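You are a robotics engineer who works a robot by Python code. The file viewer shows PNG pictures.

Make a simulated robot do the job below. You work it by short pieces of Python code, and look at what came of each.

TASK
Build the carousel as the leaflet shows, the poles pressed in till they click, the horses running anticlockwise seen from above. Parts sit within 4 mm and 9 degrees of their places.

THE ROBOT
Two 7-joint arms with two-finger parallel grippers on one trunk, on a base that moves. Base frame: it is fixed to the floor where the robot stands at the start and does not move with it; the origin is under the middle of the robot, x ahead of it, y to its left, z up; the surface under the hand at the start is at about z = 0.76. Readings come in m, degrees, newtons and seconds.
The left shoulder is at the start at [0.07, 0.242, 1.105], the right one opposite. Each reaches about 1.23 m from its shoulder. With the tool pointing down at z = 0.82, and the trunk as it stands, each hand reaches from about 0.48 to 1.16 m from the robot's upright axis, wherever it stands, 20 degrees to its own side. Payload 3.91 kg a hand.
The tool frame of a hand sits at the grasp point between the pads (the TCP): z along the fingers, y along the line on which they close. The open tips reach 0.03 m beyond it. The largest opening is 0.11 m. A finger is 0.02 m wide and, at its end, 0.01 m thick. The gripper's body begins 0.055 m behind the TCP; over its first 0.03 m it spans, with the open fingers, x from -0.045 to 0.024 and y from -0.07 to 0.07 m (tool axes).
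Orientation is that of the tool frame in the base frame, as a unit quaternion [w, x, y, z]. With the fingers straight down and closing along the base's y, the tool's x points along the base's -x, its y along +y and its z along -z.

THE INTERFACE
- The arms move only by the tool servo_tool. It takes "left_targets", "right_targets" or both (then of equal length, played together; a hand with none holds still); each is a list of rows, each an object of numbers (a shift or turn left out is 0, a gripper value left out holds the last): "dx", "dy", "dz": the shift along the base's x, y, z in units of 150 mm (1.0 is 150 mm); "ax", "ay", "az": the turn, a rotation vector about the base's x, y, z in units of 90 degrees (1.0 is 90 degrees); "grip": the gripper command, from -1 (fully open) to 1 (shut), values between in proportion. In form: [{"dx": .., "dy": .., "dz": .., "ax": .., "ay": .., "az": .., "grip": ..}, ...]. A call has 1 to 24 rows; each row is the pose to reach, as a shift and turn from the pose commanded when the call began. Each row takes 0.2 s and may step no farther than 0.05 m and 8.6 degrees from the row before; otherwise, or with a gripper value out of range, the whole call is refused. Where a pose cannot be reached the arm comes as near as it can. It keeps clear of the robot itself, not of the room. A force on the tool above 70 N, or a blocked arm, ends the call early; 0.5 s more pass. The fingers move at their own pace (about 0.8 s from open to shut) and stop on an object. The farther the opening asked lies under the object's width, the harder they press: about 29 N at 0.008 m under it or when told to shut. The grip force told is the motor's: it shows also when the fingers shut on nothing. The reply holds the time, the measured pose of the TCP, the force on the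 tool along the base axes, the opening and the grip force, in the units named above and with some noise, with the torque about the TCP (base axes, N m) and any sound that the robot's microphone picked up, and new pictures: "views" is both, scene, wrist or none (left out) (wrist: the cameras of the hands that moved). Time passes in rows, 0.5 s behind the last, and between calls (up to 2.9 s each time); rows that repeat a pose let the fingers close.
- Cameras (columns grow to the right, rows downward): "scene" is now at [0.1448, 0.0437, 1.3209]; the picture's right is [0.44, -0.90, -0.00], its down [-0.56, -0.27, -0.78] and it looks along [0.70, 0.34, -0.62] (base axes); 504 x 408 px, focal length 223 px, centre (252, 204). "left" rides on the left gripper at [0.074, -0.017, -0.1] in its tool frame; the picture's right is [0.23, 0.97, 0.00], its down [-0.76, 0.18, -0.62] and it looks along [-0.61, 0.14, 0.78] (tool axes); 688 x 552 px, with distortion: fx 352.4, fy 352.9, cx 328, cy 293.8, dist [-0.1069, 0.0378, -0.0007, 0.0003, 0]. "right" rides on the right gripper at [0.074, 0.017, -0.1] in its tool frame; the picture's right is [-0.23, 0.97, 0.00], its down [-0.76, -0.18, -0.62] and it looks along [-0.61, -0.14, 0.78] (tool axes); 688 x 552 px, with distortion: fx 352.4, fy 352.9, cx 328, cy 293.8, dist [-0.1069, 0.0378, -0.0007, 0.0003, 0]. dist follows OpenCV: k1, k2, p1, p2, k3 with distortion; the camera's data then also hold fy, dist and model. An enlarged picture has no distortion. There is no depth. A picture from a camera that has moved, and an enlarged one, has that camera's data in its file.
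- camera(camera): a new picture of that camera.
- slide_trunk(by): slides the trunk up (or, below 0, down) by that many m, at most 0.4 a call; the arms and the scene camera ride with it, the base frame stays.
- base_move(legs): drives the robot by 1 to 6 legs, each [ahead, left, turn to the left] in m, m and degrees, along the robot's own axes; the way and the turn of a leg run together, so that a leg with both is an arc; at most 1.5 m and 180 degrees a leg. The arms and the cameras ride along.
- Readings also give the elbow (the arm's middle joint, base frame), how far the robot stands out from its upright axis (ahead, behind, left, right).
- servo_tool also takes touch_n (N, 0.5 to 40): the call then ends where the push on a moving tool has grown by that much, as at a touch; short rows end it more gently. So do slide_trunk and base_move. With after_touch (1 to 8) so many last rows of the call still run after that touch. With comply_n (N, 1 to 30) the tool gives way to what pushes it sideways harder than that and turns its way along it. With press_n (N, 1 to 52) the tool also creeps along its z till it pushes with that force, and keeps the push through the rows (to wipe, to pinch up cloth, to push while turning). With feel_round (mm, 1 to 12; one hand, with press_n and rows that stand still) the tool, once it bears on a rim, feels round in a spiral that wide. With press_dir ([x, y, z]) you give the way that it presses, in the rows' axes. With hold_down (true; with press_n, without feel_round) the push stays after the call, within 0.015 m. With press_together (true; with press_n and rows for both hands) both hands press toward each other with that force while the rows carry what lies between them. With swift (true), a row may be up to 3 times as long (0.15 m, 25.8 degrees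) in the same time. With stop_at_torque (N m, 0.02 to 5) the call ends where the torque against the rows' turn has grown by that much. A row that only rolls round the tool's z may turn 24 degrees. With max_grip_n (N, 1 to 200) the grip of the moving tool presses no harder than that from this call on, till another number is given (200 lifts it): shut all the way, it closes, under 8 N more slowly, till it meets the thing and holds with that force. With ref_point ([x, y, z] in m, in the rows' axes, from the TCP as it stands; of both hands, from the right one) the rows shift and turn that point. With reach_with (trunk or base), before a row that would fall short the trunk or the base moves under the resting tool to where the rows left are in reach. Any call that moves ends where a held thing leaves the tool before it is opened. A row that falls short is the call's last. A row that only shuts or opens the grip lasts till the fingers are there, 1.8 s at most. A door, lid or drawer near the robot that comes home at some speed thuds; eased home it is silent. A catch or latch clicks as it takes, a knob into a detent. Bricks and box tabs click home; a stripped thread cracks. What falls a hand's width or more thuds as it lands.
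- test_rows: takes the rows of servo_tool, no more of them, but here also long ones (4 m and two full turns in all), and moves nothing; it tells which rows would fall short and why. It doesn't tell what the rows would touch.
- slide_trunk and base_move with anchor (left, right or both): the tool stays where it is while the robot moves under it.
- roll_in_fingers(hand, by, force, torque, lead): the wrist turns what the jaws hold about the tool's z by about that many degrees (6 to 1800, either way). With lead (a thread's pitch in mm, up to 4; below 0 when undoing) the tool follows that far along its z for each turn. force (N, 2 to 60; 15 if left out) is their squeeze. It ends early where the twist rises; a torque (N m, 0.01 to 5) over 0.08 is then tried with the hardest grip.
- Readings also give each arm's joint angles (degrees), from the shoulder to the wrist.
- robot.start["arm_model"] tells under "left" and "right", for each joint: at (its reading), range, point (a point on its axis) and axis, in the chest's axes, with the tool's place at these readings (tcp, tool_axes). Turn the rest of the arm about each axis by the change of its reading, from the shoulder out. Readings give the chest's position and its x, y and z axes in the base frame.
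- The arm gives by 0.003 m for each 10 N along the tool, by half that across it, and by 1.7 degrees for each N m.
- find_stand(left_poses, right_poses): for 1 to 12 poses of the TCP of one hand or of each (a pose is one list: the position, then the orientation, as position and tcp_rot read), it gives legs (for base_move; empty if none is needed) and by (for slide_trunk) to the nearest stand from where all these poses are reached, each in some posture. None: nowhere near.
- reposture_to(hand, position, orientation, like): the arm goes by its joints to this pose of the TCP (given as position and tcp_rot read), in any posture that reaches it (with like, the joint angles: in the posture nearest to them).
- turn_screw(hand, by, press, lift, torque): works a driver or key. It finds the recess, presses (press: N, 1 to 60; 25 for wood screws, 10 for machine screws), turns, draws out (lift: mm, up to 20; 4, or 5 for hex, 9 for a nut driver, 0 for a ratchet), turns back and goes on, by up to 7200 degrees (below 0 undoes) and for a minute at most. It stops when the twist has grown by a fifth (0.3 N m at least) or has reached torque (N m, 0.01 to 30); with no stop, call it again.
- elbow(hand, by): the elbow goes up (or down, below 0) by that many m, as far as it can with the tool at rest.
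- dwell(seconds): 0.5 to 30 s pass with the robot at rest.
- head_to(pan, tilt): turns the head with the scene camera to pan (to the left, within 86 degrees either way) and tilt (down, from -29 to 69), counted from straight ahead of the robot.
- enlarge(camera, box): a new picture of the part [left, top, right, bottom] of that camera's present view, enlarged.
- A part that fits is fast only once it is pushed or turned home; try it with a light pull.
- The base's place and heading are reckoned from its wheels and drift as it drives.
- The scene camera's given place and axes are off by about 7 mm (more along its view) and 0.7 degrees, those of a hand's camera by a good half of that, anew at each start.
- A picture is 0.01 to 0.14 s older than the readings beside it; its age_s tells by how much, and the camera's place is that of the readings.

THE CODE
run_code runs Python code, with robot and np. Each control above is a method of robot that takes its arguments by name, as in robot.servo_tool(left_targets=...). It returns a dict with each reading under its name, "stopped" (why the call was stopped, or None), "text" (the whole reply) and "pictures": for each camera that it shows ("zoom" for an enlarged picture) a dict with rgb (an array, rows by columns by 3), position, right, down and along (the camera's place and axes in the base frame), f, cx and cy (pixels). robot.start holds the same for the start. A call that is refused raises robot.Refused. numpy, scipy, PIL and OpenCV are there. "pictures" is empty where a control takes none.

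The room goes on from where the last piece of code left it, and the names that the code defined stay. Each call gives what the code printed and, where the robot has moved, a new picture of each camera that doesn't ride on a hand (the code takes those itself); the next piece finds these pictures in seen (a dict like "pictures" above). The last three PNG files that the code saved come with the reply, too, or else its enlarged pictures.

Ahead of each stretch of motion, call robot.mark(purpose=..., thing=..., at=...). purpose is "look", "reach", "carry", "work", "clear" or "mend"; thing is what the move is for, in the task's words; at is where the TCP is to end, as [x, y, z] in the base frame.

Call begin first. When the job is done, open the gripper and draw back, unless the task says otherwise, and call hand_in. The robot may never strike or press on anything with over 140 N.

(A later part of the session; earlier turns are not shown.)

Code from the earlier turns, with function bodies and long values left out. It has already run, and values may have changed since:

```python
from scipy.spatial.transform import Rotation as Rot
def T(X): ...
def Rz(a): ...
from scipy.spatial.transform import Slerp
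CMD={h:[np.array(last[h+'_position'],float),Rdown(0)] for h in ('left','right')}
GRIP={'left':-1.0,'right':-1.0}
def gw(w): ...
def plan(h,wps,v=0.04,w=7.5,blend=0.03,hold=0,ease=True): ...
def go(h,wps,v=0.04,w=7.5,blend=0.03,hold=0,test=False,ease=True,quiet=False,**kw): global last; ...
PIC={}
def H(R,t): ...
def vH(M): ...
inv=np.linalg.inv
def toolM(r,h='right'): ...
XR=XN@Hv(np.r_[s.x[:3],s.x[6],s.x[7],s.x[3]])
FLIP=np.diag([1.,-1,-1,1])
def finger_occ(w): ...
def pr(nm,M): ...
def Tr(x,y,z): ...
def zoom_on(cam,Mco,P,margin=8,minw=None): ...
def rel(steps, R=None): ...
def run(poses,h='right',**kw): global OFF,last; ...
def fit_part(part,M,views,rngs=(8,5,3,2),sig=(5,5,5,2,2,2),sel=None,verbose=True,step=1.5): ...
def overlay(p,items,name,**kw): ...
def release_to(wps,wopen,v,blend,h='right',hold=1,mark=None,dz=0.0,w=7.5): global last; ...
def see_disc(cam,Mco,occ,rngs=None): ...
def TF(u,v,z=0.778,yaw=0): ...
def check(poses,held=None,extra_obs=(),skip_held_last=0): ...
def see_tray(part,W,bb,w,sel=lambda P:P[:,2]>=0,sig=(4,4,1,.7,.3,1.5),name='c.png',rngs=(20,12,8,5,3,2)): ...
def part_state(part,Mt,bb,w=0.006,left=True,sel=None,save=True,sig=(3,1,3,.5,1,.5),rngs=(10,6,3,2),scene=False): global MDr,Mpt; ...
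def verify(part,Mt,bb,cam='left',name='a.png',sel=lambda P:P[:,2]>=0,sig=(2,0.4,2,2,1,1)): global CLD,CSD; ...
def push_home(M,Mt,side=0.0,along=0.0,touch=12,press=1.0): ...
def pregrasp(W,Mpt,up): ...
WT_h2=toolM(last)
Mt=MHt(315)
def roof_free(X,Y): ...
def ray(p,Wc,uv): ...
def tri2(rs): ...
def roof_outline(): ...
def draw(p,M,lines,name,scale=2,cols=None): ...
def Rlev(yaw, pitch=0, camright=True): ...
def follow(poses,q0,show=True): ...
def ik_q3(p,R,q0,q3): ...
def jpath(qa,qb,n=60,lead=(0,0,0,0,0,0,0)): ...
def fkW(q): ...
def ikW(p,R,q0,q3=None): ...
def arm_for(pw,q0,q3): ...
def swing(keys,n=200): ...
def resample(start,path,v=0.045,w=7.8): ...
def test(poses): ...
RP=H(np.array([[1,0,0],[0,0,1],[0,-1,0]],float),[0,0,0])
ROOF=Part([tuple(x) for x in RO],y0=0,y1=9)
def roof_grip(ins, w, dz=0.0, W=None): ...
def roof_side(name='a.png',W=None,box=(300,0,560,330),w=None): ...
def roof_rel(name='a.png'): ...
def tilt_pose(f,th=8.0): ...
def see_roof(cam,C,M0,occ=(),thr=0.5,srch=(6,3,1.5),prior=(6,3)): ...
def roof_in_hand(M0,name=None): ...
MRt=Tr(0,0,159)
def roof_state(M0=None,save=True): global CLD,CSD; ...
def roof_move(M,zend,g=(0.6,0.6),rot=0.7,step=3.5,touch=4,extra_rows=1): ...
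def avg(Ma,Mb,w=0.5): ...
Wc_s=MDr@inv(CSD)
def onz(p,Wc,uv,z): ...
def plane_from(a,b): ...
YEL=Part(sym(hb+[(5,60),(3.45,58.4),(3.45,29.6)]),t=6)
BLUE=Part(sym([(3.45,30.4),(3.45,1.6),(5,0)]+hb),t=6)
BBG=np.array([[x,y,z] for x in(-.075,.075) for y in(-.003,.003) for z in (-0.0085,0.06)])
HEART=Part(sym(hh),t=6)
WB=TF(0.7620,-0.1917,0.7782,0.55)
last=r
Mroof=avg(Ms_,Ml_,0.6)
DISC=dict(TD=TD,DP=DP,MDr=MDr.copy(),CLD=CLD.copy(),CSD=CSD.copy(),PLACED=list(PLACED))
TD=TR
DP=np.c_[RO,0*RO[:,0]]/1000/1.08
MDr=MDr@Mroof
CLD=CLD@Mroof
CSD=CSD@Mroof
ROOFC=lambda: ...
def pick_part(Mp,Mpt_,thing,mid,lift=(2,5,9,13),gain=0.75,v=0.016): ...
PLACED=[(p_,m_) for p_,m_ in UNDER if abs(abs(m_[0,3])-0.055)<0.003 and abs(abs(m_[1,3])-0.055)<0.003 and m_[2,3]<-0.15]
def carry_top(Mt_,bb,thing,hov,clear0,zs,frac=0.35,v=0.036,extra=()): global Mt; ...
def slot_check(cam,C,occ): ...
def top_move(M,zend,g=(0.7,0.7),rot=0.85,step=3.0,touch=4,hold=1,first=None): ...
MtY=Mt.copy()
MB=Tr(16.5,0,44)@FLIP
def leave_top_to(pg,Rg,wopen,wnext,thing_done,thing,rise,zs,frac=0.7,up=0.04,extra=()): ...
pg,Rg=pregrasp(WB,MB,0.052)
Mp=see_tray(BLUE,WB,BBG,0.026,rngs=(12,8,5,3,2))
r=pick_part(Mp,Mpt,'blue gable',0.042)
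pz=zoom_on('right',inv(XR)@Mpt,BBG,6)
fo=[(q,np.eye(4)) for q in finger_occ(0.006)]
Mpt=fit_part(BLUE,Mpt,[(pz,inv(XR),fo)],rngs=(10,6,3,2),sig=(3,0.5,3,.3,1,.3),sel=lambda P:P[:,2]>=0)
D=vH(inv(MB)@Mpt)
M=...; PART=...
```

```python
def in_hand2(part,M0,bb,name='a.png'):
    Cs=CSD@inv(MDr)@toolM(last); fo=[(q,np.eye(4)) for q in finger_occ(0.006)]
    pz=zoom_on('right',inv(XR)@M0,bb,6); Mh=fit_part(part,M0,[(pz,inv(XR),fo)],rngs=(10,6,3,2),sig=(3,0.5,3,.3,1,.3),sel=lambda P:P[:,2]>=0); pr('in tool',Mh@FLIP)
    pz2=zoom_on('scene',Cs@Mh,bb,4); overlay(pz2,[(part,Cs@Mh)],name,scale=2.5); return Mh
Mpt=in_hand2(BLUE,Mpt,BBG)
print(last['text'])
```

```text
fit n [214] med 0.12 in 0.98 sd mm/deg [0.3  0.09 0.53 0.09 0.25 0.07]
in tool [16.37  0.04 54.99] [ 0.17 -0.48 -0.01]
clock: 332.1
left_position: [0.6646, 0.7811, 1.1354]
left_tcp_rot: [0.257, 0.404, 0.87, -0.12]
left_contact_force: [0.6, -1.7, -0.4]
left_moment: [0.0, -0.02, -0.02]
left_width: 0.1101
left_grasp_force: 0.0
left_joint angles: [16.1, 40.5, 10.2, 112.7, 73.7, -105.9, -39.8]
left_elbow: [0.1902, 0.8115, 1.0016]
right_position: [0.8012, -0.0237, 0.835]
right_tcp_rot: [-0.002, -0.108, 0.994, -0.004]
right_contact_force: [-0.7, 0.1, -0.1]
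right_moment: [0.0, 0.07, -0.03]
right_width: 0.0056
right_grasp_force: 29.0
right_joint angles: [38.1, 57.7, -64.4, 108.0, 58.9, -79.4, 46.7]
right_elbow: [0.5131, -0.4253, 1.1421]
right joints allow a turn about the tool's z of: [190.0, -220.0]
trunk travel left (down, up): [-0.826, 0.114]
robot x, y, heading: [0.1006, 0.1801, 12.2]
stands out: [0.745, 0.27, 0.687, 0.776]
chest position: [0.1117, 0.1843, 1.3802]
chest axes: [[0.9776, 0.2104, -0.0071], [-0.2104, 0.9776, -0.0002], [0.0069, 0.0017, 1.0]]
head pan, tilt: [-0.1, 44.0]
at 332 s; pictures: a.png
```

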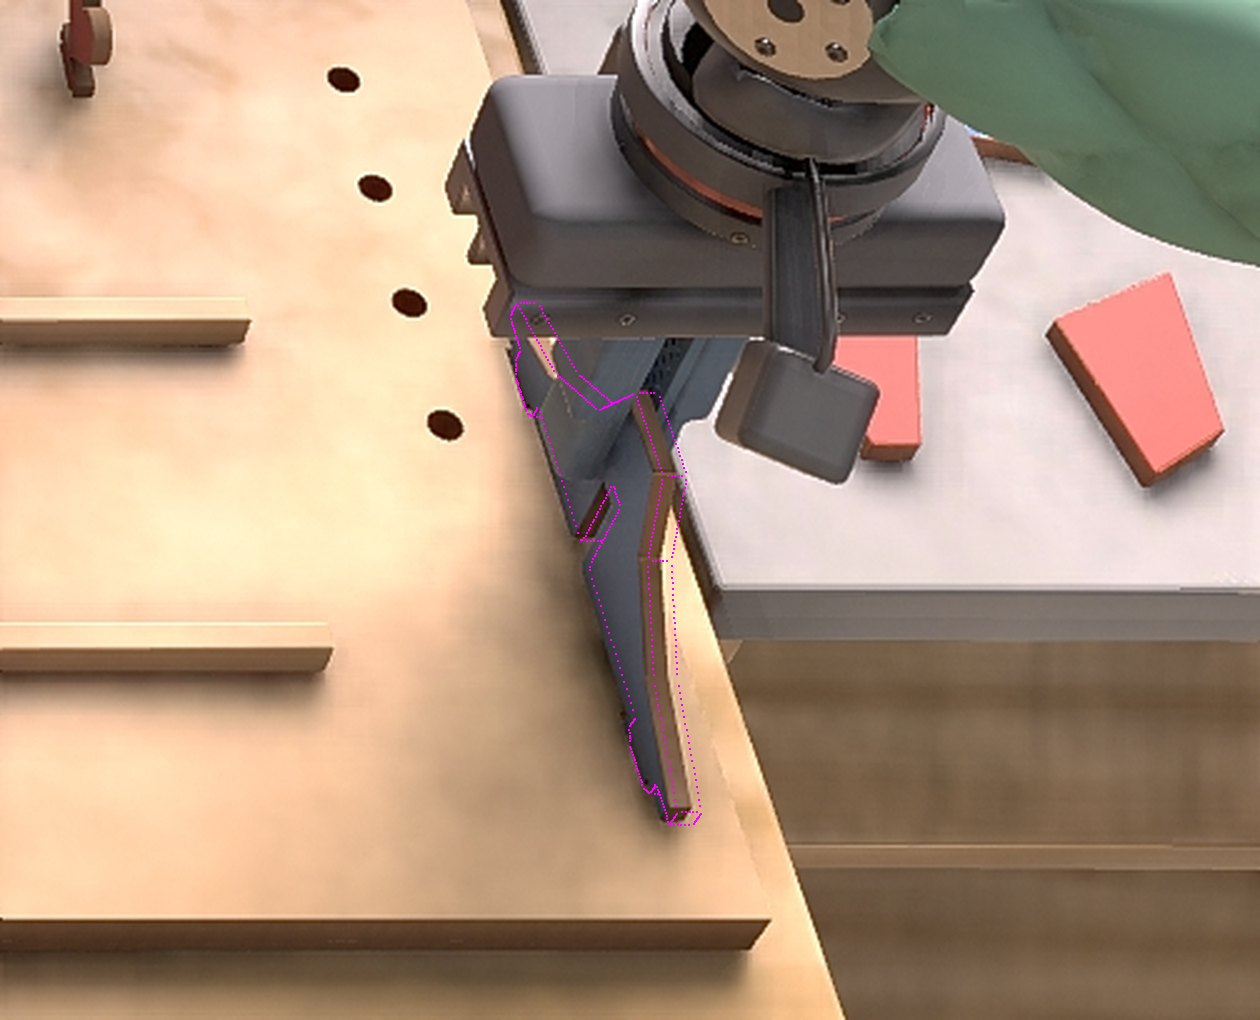

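```python
p,R=CMD['right']; p=p.copy(); eu=Rz(12.5)@[1,0,0]; ev=Rz(12.5)@[0,1,0]
robot.mark(purpose='mend',thing='blue gable',at=(p+[0,0,0.012]).tolist())
r=run([(p+(eu*-0.7+ev*-0.2+np.array([0,0,z]))/1000,R,1.0) for z in (0.5,4,8,12)],touch_n=6)
Mpt=in_hand2(BLUE,Mpt,BBG); Mpt=in_hand2(BLUE,Mpt,BBG)
```

```text
t 333.3 stop None | right T [ 0.7783 -0.1917  0.8479] F [0.8, -0.2, -0.8] M [0.03, 0.01, 0.0] w 0.0055 g 28.7
   q [38.6, 58.1, -63.9, 108.7, 59.5, -80.2, 46.8] elbow [ 0.418 -0.527  1.145] chest [0.1117, 0.1843, 1.3802] out [0.745, 0.27, 0.686, 0.778]
   err mm [ 0.9 -0.5  1. ] []
  fit n [212] med 0.11 in 0.99 sd mm/deg [0.25 0.08 0.45 0.08 0.19 0.07]
in tool [16.17  0.02 55.67] [ 0.04 -0.41  0.01]
  fit n [212] med 0.11 in 0.99 sd mm/deg [0.24 0.08 0.44 0.08 0.19 0.07]
in tool [16.11  0.02 55.85] [-0.01 -0.37 -0.01]
at 333 s; pictures: scene, a.png
```

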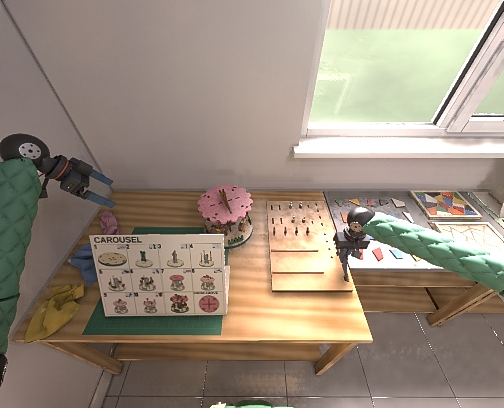

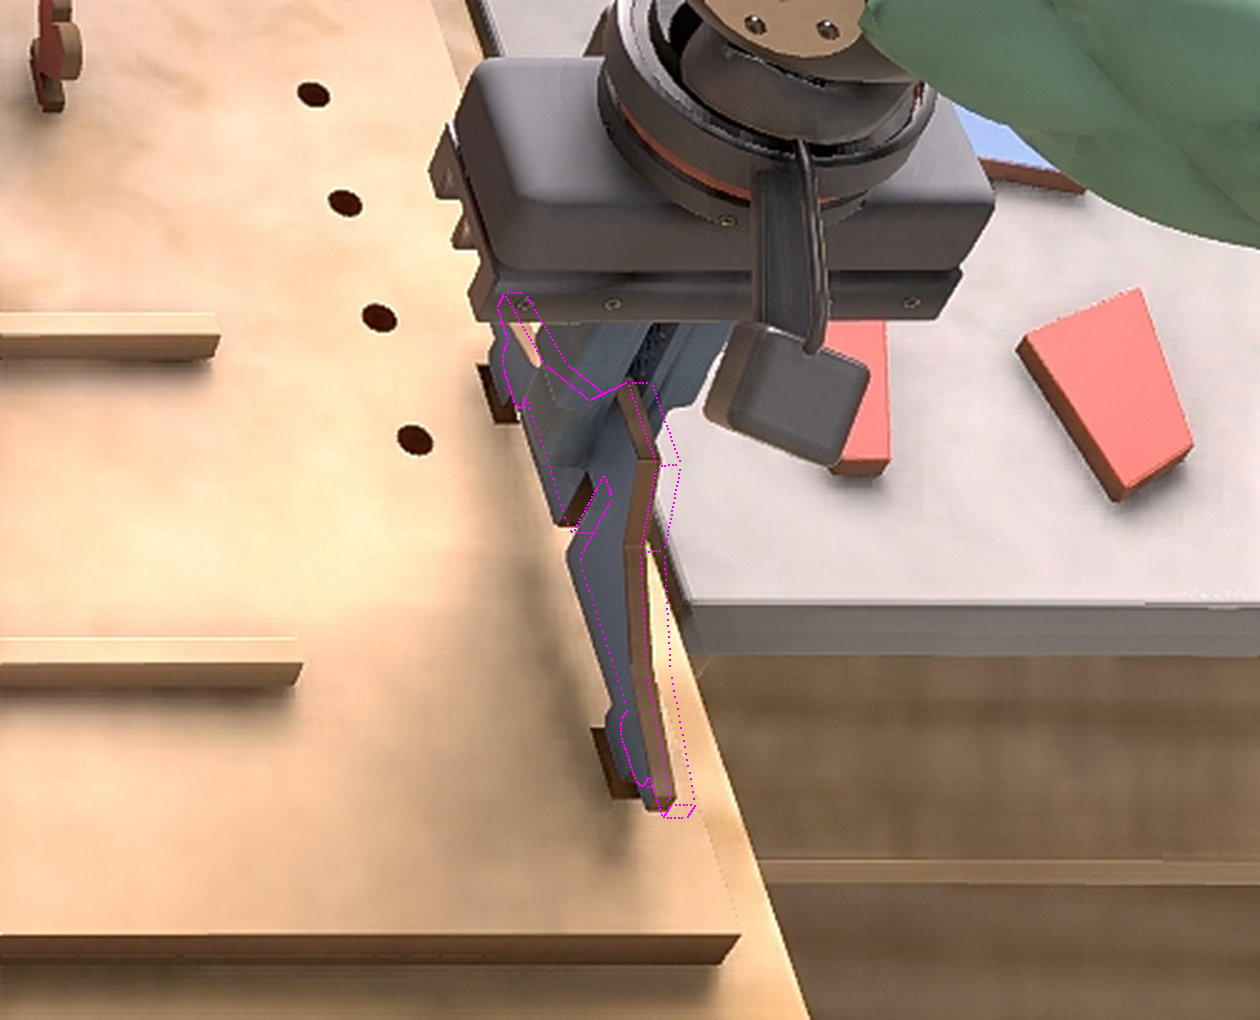

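```python
PART=BLUE
carry_top(H(Rz(90),[0,0,0]),BBG,'blue gable',65,0.04,1.085,frac=0.45,v=0.036)
M=part_state(BLUE,Mt,BBG,scene=True,sig=(3,0.5,3,.3,1,.3))
```

```text
clearance mm (row): {'finger': (np.float64(31.0), 19), 'body': (np.float64(115.8), 19), 'back': (np.float64(136.0), 19), 'flange': (np.float64(167.8), 19), 'wrist': (np.float64(203.3), 19), 'cam': (np.float64(153.9), 19), 'held': (np.float64(56.1), 15)}
17 rows: every row is in reach
t 337.7 stop None | right T [0.9719 0.267  1.0598] F [0.8, 0.1, -1.4] M [-0.06, -0.02, 0.02] w 0.0055 g 29.3
   q [67.1, 11.8, -69.8, 80.9, 64.9, -99.9, 128.1] elbow [ 0.708 -0.163  1.186] chest [0.113, 0.1879, 1.3825] out [0.897, 0.27, 0.69, 0.407]
   err mm [-0.3  1.6  0.1] deg [-0.15  0.05  0.37]
   >> ["right joints allow a turn about the tool's z of: [50.0, -300.0]"]
  disc right patches 308 med 0.05
  tool vision-reading (disc axes) [ 0.96 -1.12  0.33] [ 0.03  0.23 -0.2 ]
  disc left patches 313 med 0.02
  disc scene patches 431 med 0.02
  fit n [232, 328, 400] med 0.19 in 0.95 sd mm/deg [0.05 0.02 0.05 0.03 0.06 0.02]
part in its place frame [ 0.28 -1.27 65.23] [ 0.24 -0.1   0.29]
in tool [16.14  0.06 56.04] [-0.13 -0.2  -0.12]
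at 338 s; pictures: scene, a.png, b.png, c.png
```

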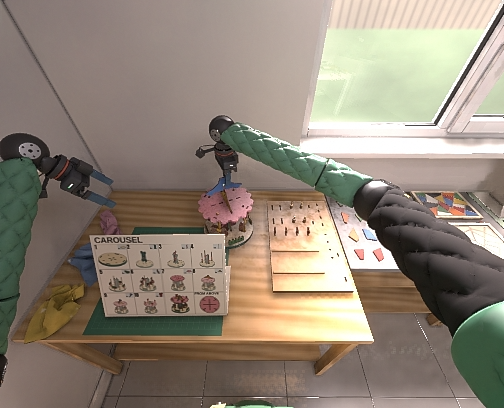

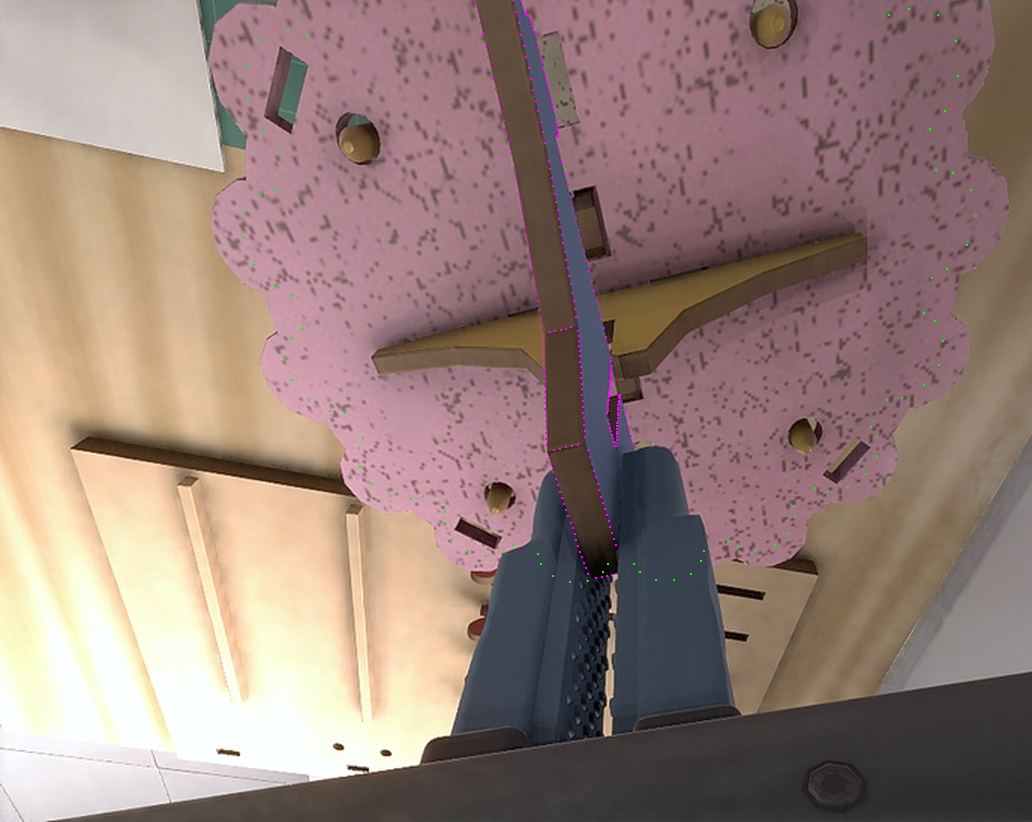

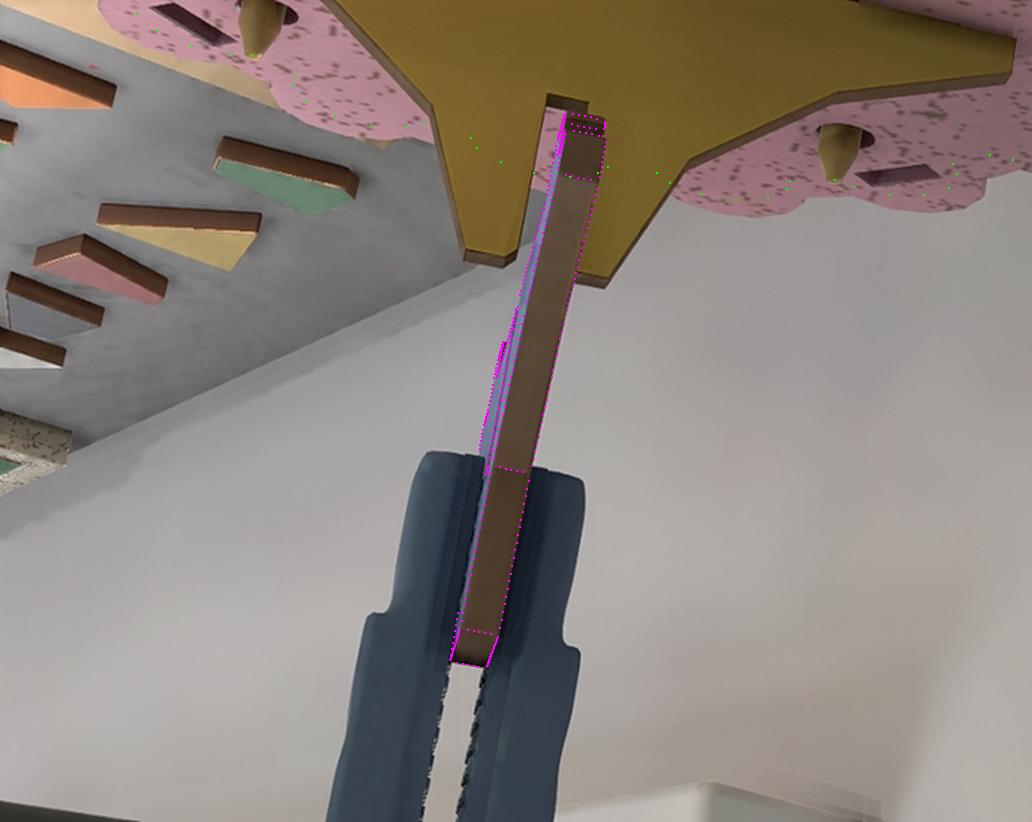

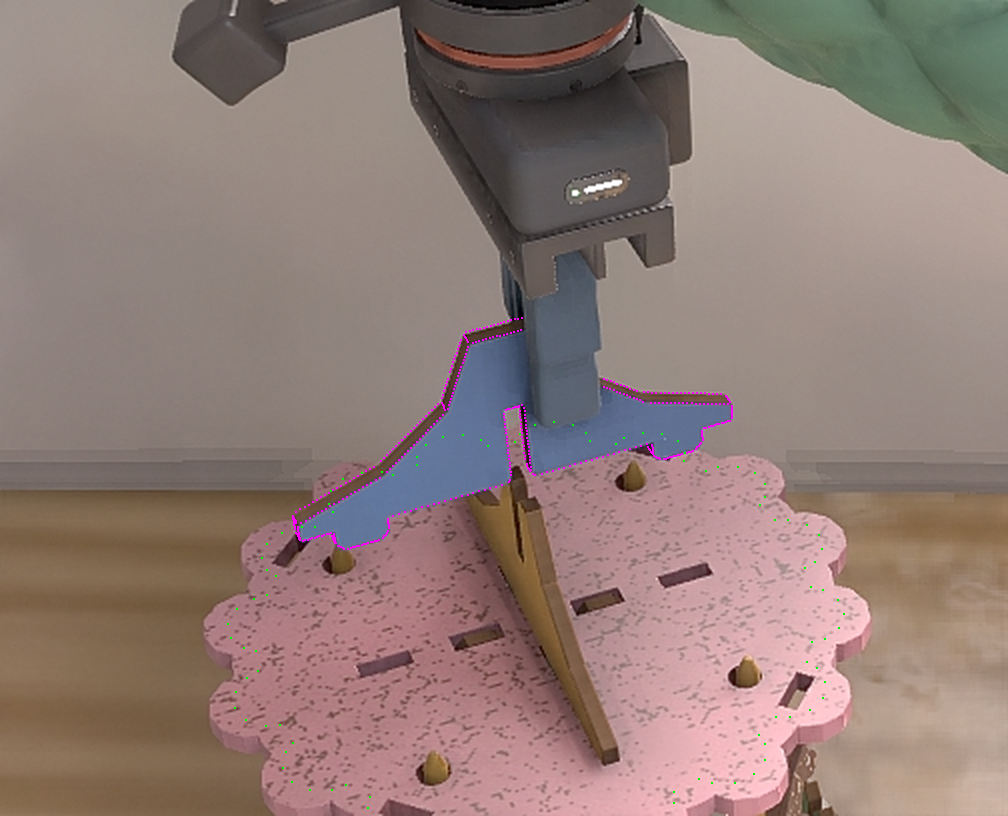

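```python
r=top_move(M,10.0,g=(0.3,0.8),rot=0.8,step=6.0,touch=4,first=[63,61.5])
M=part_state(BLUE,Mt,BBG,scene=True,sig=(3,0.5,3,.3,1,.3))
```

```text
t 341.1 stop None | right T [0.971  0.2636 1.0055] F [0.1, 0.3, -0.4] M [0.0, -0.01, 0.0] w 0.0055 g 28.3
   q [64.5, 12.0, -71.6, 79.3, 63.0, -96.5, 127.5] elbow [ 0.696 -0.167  1.16 ] chest [0.1127, 0.1887, 1.3802] out [0.896, 0.27, 0.69, 0.407]
   err mm [ 0.6 -1.8  1. ] []
  disc right patches 284 med 0.05
  tool vision-reading (disc axes) [ 1.15  0.44 -1.31] [ 0.05  0.18 -0.1 ]
  disc left patches 309 med 0.02
  disc scene patches 362 med 0.02
  fit n [189, 240, 334] med 0.18 in 0.95 sd mm/deg [0.07 0.05 0.06 0.05 0.07 0.05]
part in its place frame [-1.11  0.62  9.38] [ 0.33 -0.07 -0.18]
in tool [16.16  0.03 56.04] [-0.1  -0.21 -0.13]
at 341 s; pictures: scene, a.png, b.png, c.png
```

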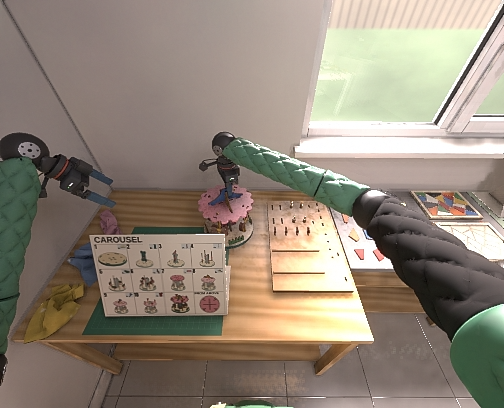

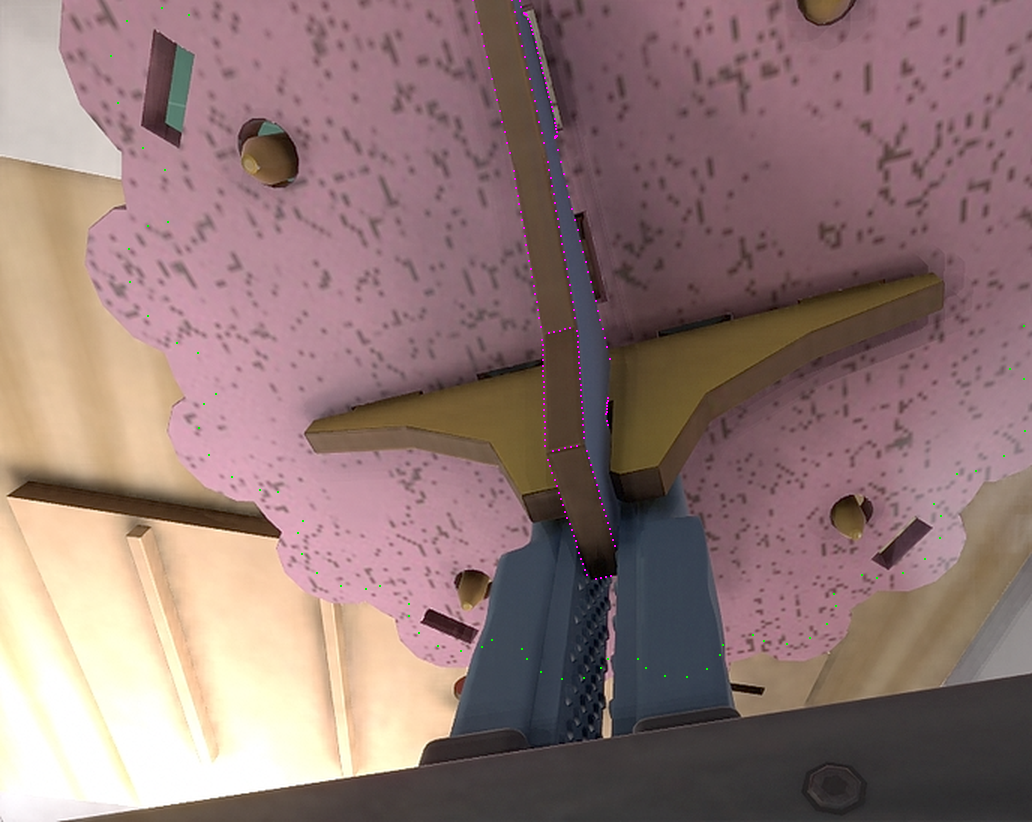

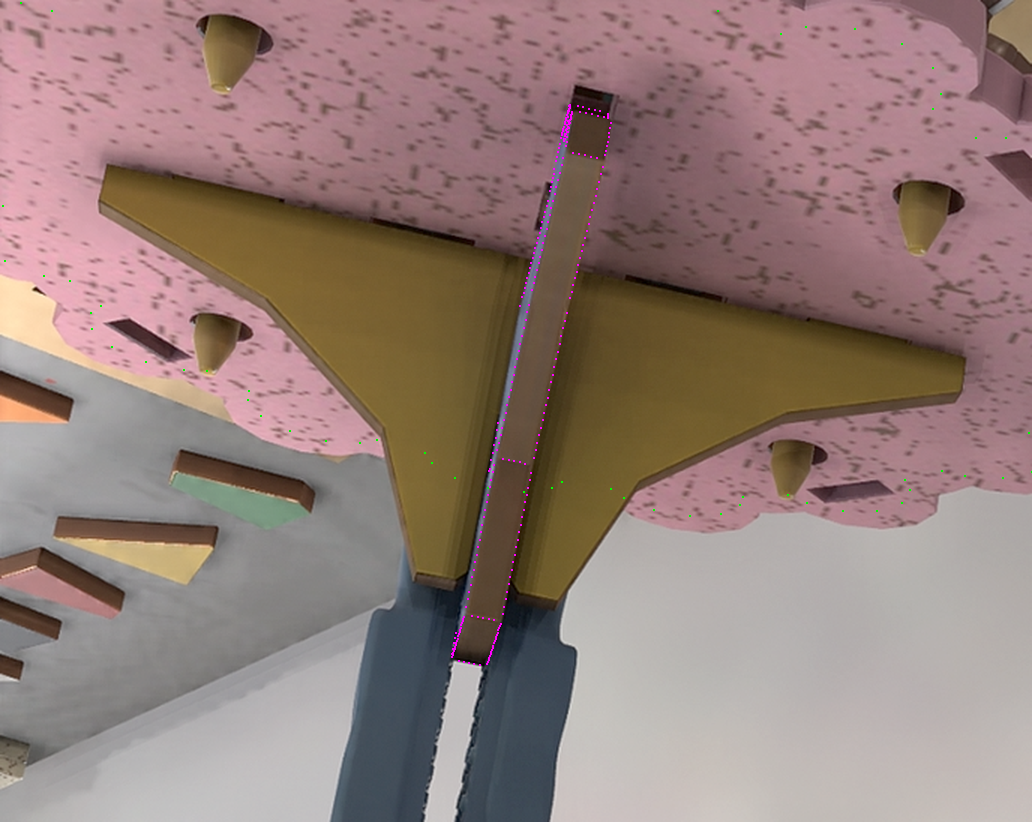

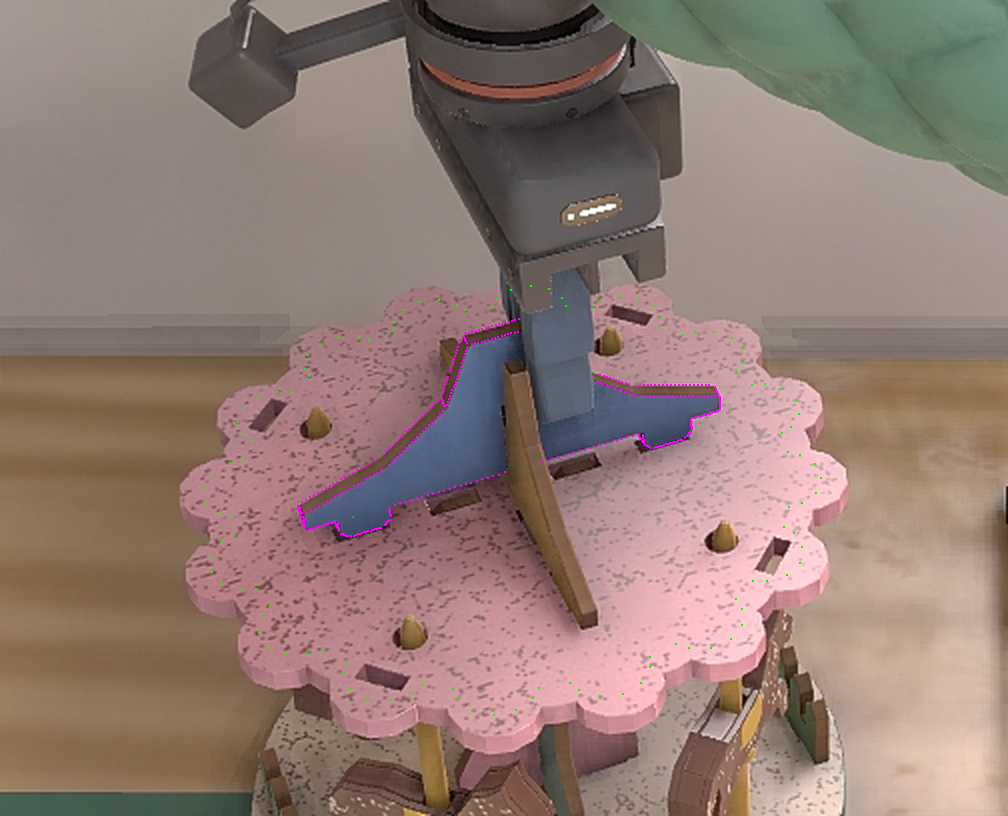

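```python
robot.mark(purpose='work',thing='blue gable',at=(CMD['right'][0]-[0,0,0.0094]).tolist())
Rn=Rz(0.15)@CMD['right'][1]
r=run(rel([tuple(Mt[:3,:3]@[0.7,y,0]) for y in (-0.2,-0.35,-0.5,-0.65,-0.8,-0.9,-0.9,-0.9)],Rn),press_n=3)
M=part_state(BLUE,Mt,BBG,scene=True,sig=(3,0.5,3,.3,1,.3),sel=lambda P:P[:,2]>=0)
```

```text
t 343.1 stop None | right T [0.9711 0.2658 1.0038] F [-0.1, -0.4, 4.1] M [-0.01, 0.08, -0.02] w 0.0055 g 28.7
   q [64.4, 11.8, -71.6, 79.1, 62.9, -96.5, 127.5] elbow [ 0.697 -0.158  1.16 ] chest [0.1123, 0.1884, 1.3802] out [0.896, 0.27, 0.69, 0.406]
   err mm [-0.2 -0.7  0. ] []
  disc right patches 283 med 0.05
  tool vision-reading (disc axes) [-0.1  -0.6  -0.24] [ 0.04  0.08 -0.04]
  disc left patches 308 med 0.02
  disc scene patches 356 med 0.02
  fit n [184, 226, 305] med 0.18 in 0.97 sd mm/deg [0.07 0.05 0.06 0.05 0.07 0.05]
part in its place frame [0.05 0.73 8.31] [ 0.43 -0.11 -0.15]
in tool [16.17 -0.04 56.1 ] [-0.05 -0.2  -0.13]
at 343 s; pictures: scene, a.png, b.png, c.png
```

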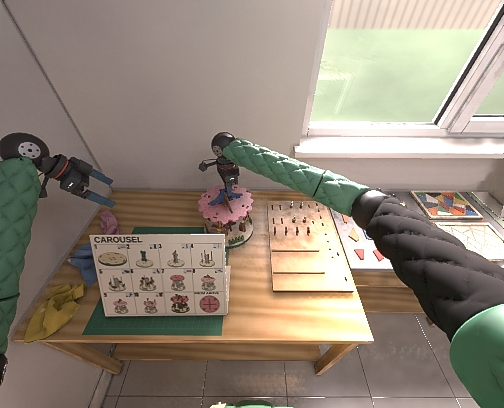

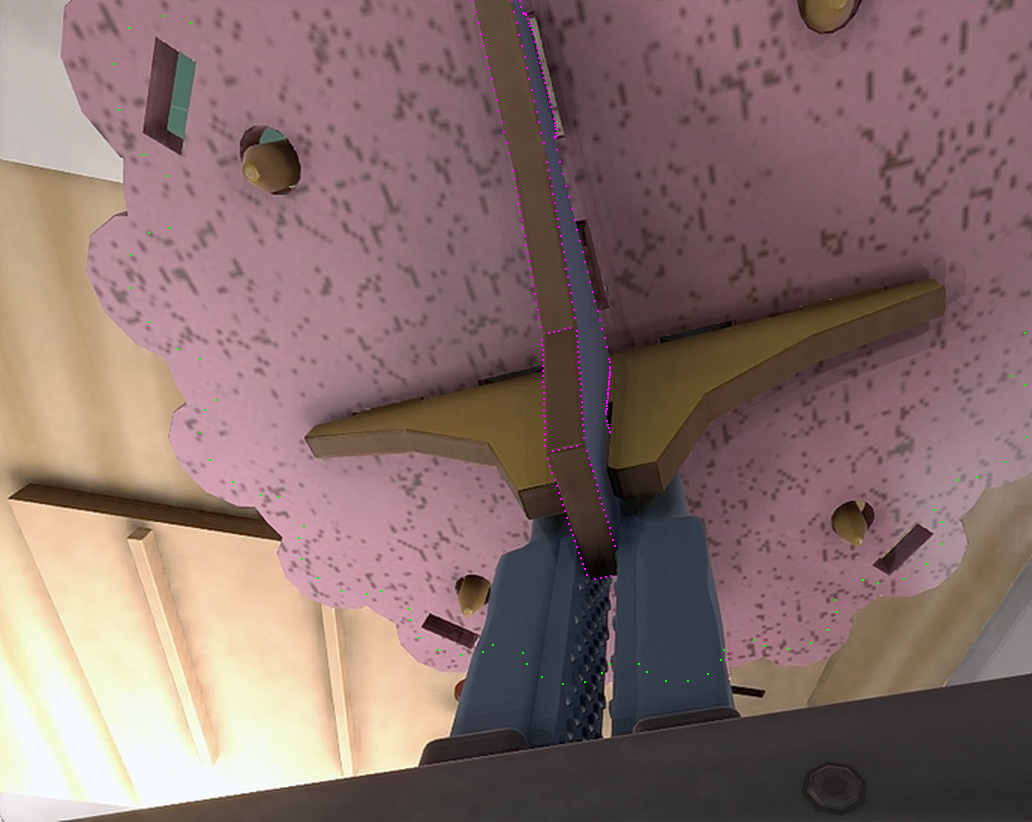

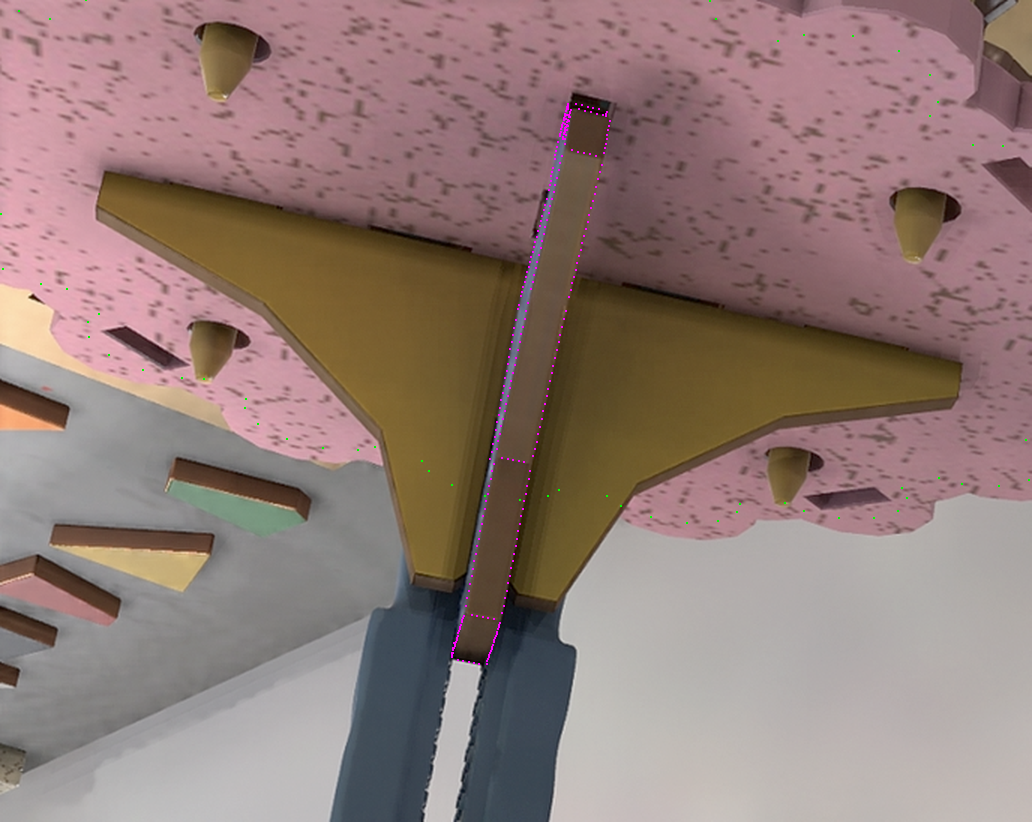

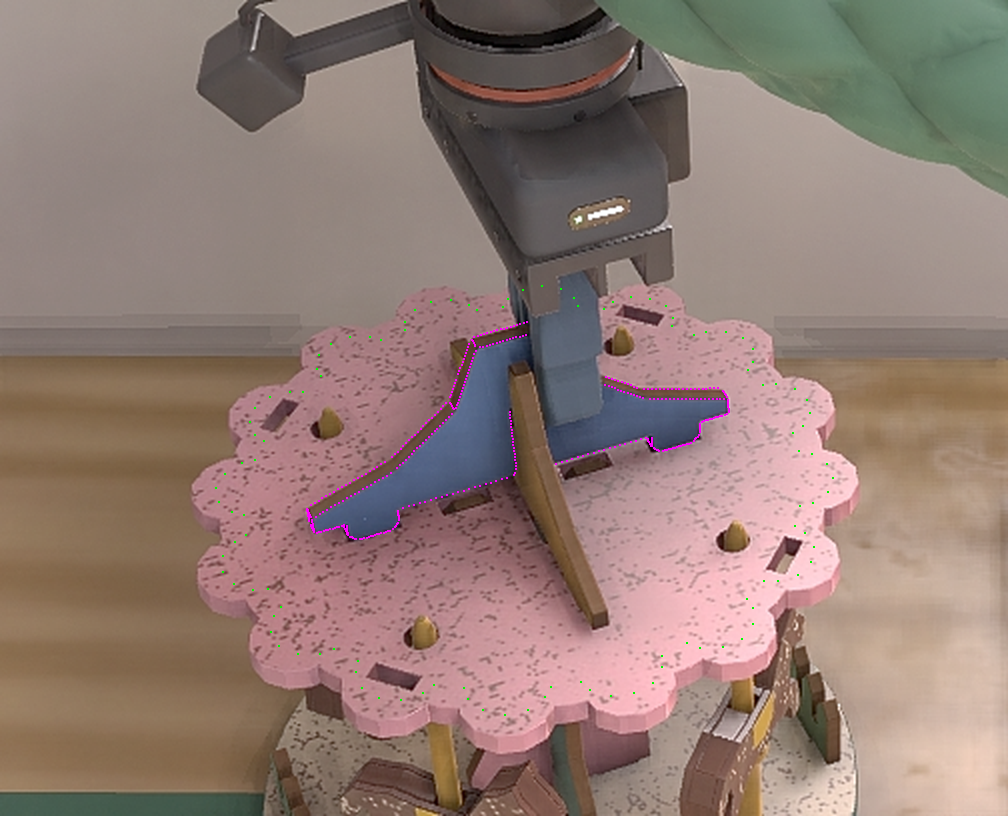

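```python
Rn=Rz(0.15)@CMD['right'][1]
r=run(rel([tuple(Mt[:3,:3]@[0,y,0]) for y in (-0.3,-0.6,-0.9,-1.1,-1.3,-1.4,-1.4,-1.4)],Rn),press_n=2.2)
M=part_state(BLUE,Mt,BBG,scene=True,sig=(3,0.5,3,.3,1,.3),sel=lambda P:P[:,2]>=0)
def roof_on_disc():
    global TD,DP
    t_,d_=TD,DP; TD,DP=DISC['TD'],DISC['DP']
    try: C,_=see_disc('left',CLD@inv(Mroof),DISC['PLACED']+[(ROOF,Mroof@RP)])
    finally: TD,DP=t_,d_
    Mr=inv(C)@CLD; pr('roof on the base',inv(MRt)@Mr); DISC['CLD']=C; return Mr
_=roof_on_disc()
```

```text
t 344.9 stop None | right T [0.9734 0.2651 0.9983] F [0.3, -0.8, -1.1] M [-0.02, 0.01, 0.0] w 0.0055 g 29.0
   q [64.2, 11.7, -71.7, 78.7, 62.7, -96.2, 127.2] elbow [ 0.698 -0.163  1.159] chest [0.1126, 0.1886, 1.3802] out [0.897, 0.27, 0.69, 0.405]
   err mm [ 1.1 -1.7  0. ] []
  disc right patches 288 med 0.05
  tool vision-reading (disc axes) [-0.82  0.86  0.16] [-0.04  0.15  0.09]
  disc left patches 306 med 0.02
  disc scene patches 366 med 0.02
  fit n [182, 232, 306] med 0.19 in 0.96 sd mm/deg [0.07 0.04 0.06 0.05 0.07 0.05]
part in its place frame [-0.3  -0.28  3.18] [ 0.4  -0.04 -0.02]
in tool [16.14 -0.05 56.05] [-0.05 -0.24 -0.14]
  disc left patches 181 med 0.02
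roof on the base [ 0.92  0.78 -0.01] [-0.02  0.02  0.12]
at 345 s; pictures: scene, a.png, b.png, c.png
```

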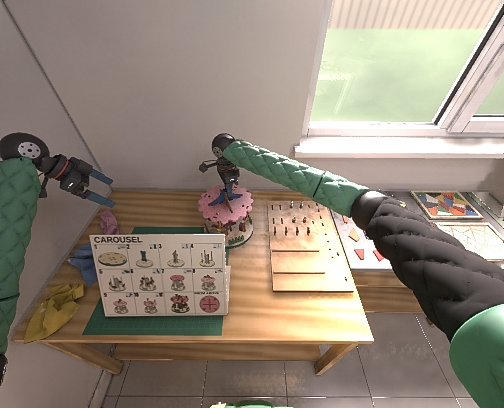

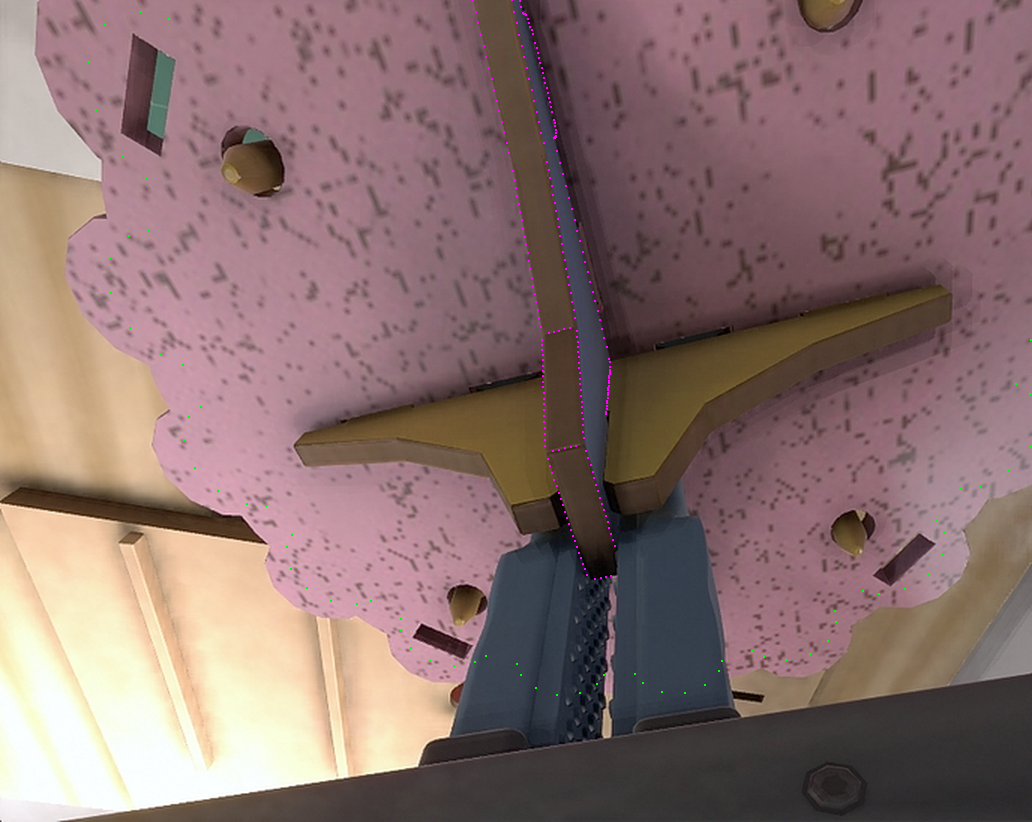

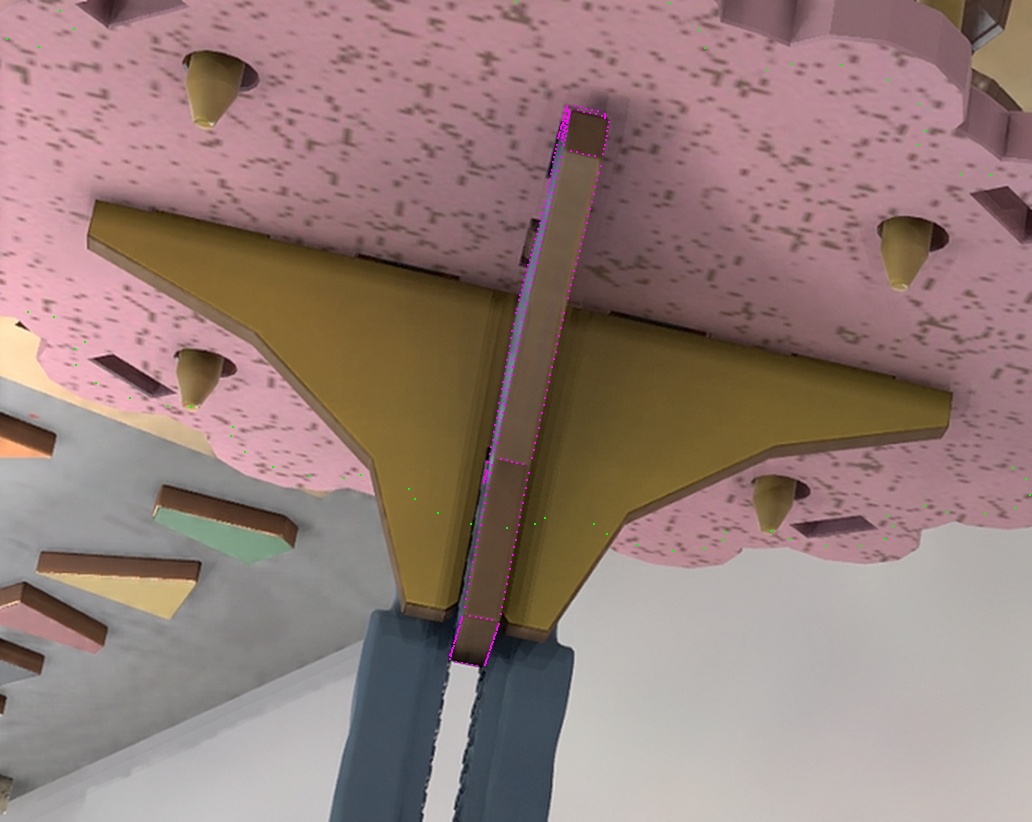

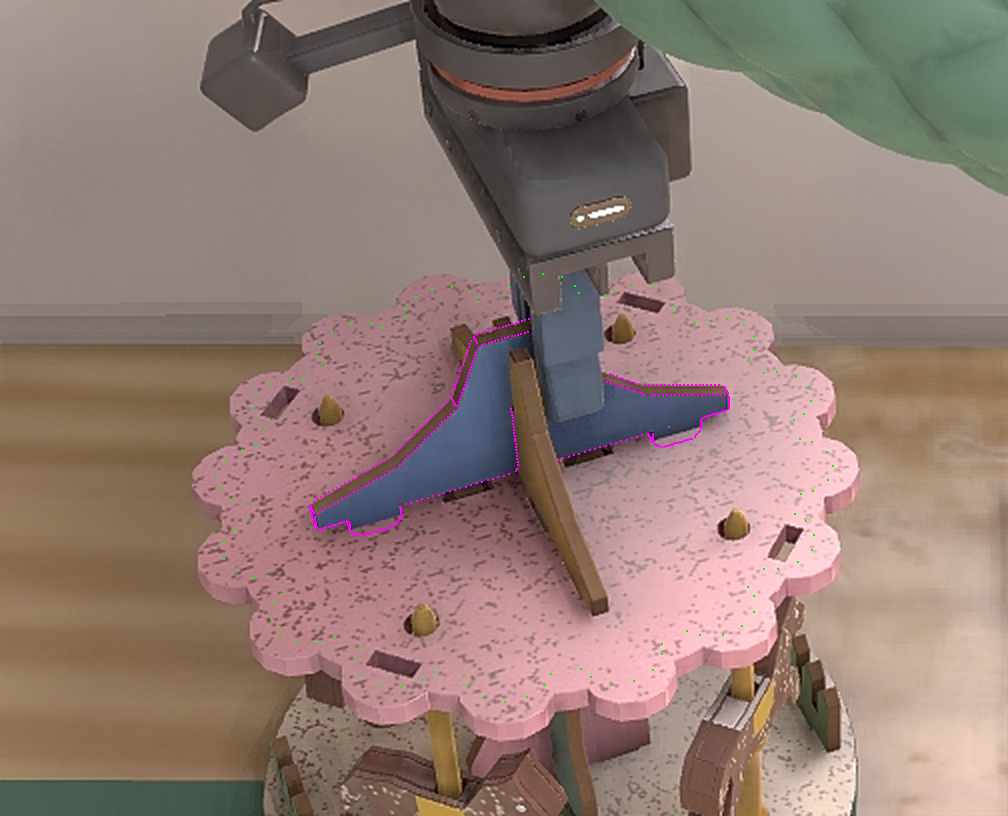

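```python
r=push_home(M,Mt,touch=7,press=0.7,side=0.2)
M=part_state(BLUE,Mt,BBG,scene=True,sig=(3,0.5,3,.3,1,.3),sel=lambda P:P[:,2]>=0)
_=roof_on_disc()
WH=[]
for v_ in (0.0684,0.0204,-0.0276,-0.0756):
    W=TF(0.9255,v_,0.7782,0.5); p=PIC['horses2']; C=inv(WT_h2@XR)
    ps_=PIC['roof_s']; Cs=inv(Wc_s)
    Wn=fit_part(HEART,W,[(p,C,[(q,WT_h2) for q in finger_occ(0.028)])],rngs=(8,5,3,2),sig=(3,3,0.3,.3,.3,.5),sel=lambda P:P[:,2]>=0); WH.append(Wn); print(T(Wn[:3,3]).round(4))
overlay(PIC['horses2'],[(HEART,C@W) for W in WH],'d.png',scale=2)
```

```text
t 345.9 stop None | right T [0.9728 0.2656 0.9954] F [-0.8, -1.2, 1.8] M [-0.01, 0.04, -0.02] w 0.0055 g 28.7
   q [64.1, 11.6, -71.7, 78.5, 62.5, -96.0, 127.1] elbow [ 0.697 -0.159  1.157] chest [0.1124, 0.1885, 1.3802] out [0.897, 0.27, 0.69, 0.404]
   err mm [ 0.6 -1.3  1. ] []
  disc right patches 286 med 0.04
  tool vision-reading (disc axes) [-0.19  0.48 -0.29] [0.05 0.01 0.06]
  disc left patches 302 med 0.02
  disc scene patches 371 med 0.02
  fit n [182, 229, 305] med 0.2 in 0.96 sd mm/deg [0.07 0.05 0.06 0.05 0.07 0.05]
part in its place frame [ 0.27 -0.27 -0.09] [ 0.37 -0.07  0.02]
in tool [16.14 -0.05 56.03] [-0.04 -0.25 -0.18]
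  disc left patches 180 med 0.02
roof on the base [1.16 0.91 0.02] [-0.04  0.07  0.12]
  fit n [175] med 0.22 in 0.91 sd mm/deg [0.16 0.16 0.15 0.14 0.14 0.23]
[0.9234 0.0676 0.7782]
  fit n [166] med 0.17 in 0.96 sd mm/deg [0.16 0.13 0.15 0.14 0.15 0.23]
[0.9238 0.0176 0.7782]
  fit n [95] med 0.37 in 0.86 sd mm/deg [0.32 0.17 0.15 0.15 0.15 0.24]
[ 0.9244 -0.0264  0.7782]
  fit n [133] med 0.38 in 0.9 sd mm/deg [0.35 0.12 0.15 0.15 0.15 0.23]
[ 0.9269 -0.076   0.7782]
at 346 s; pictures: scene, b.png, c.png, d.png
```

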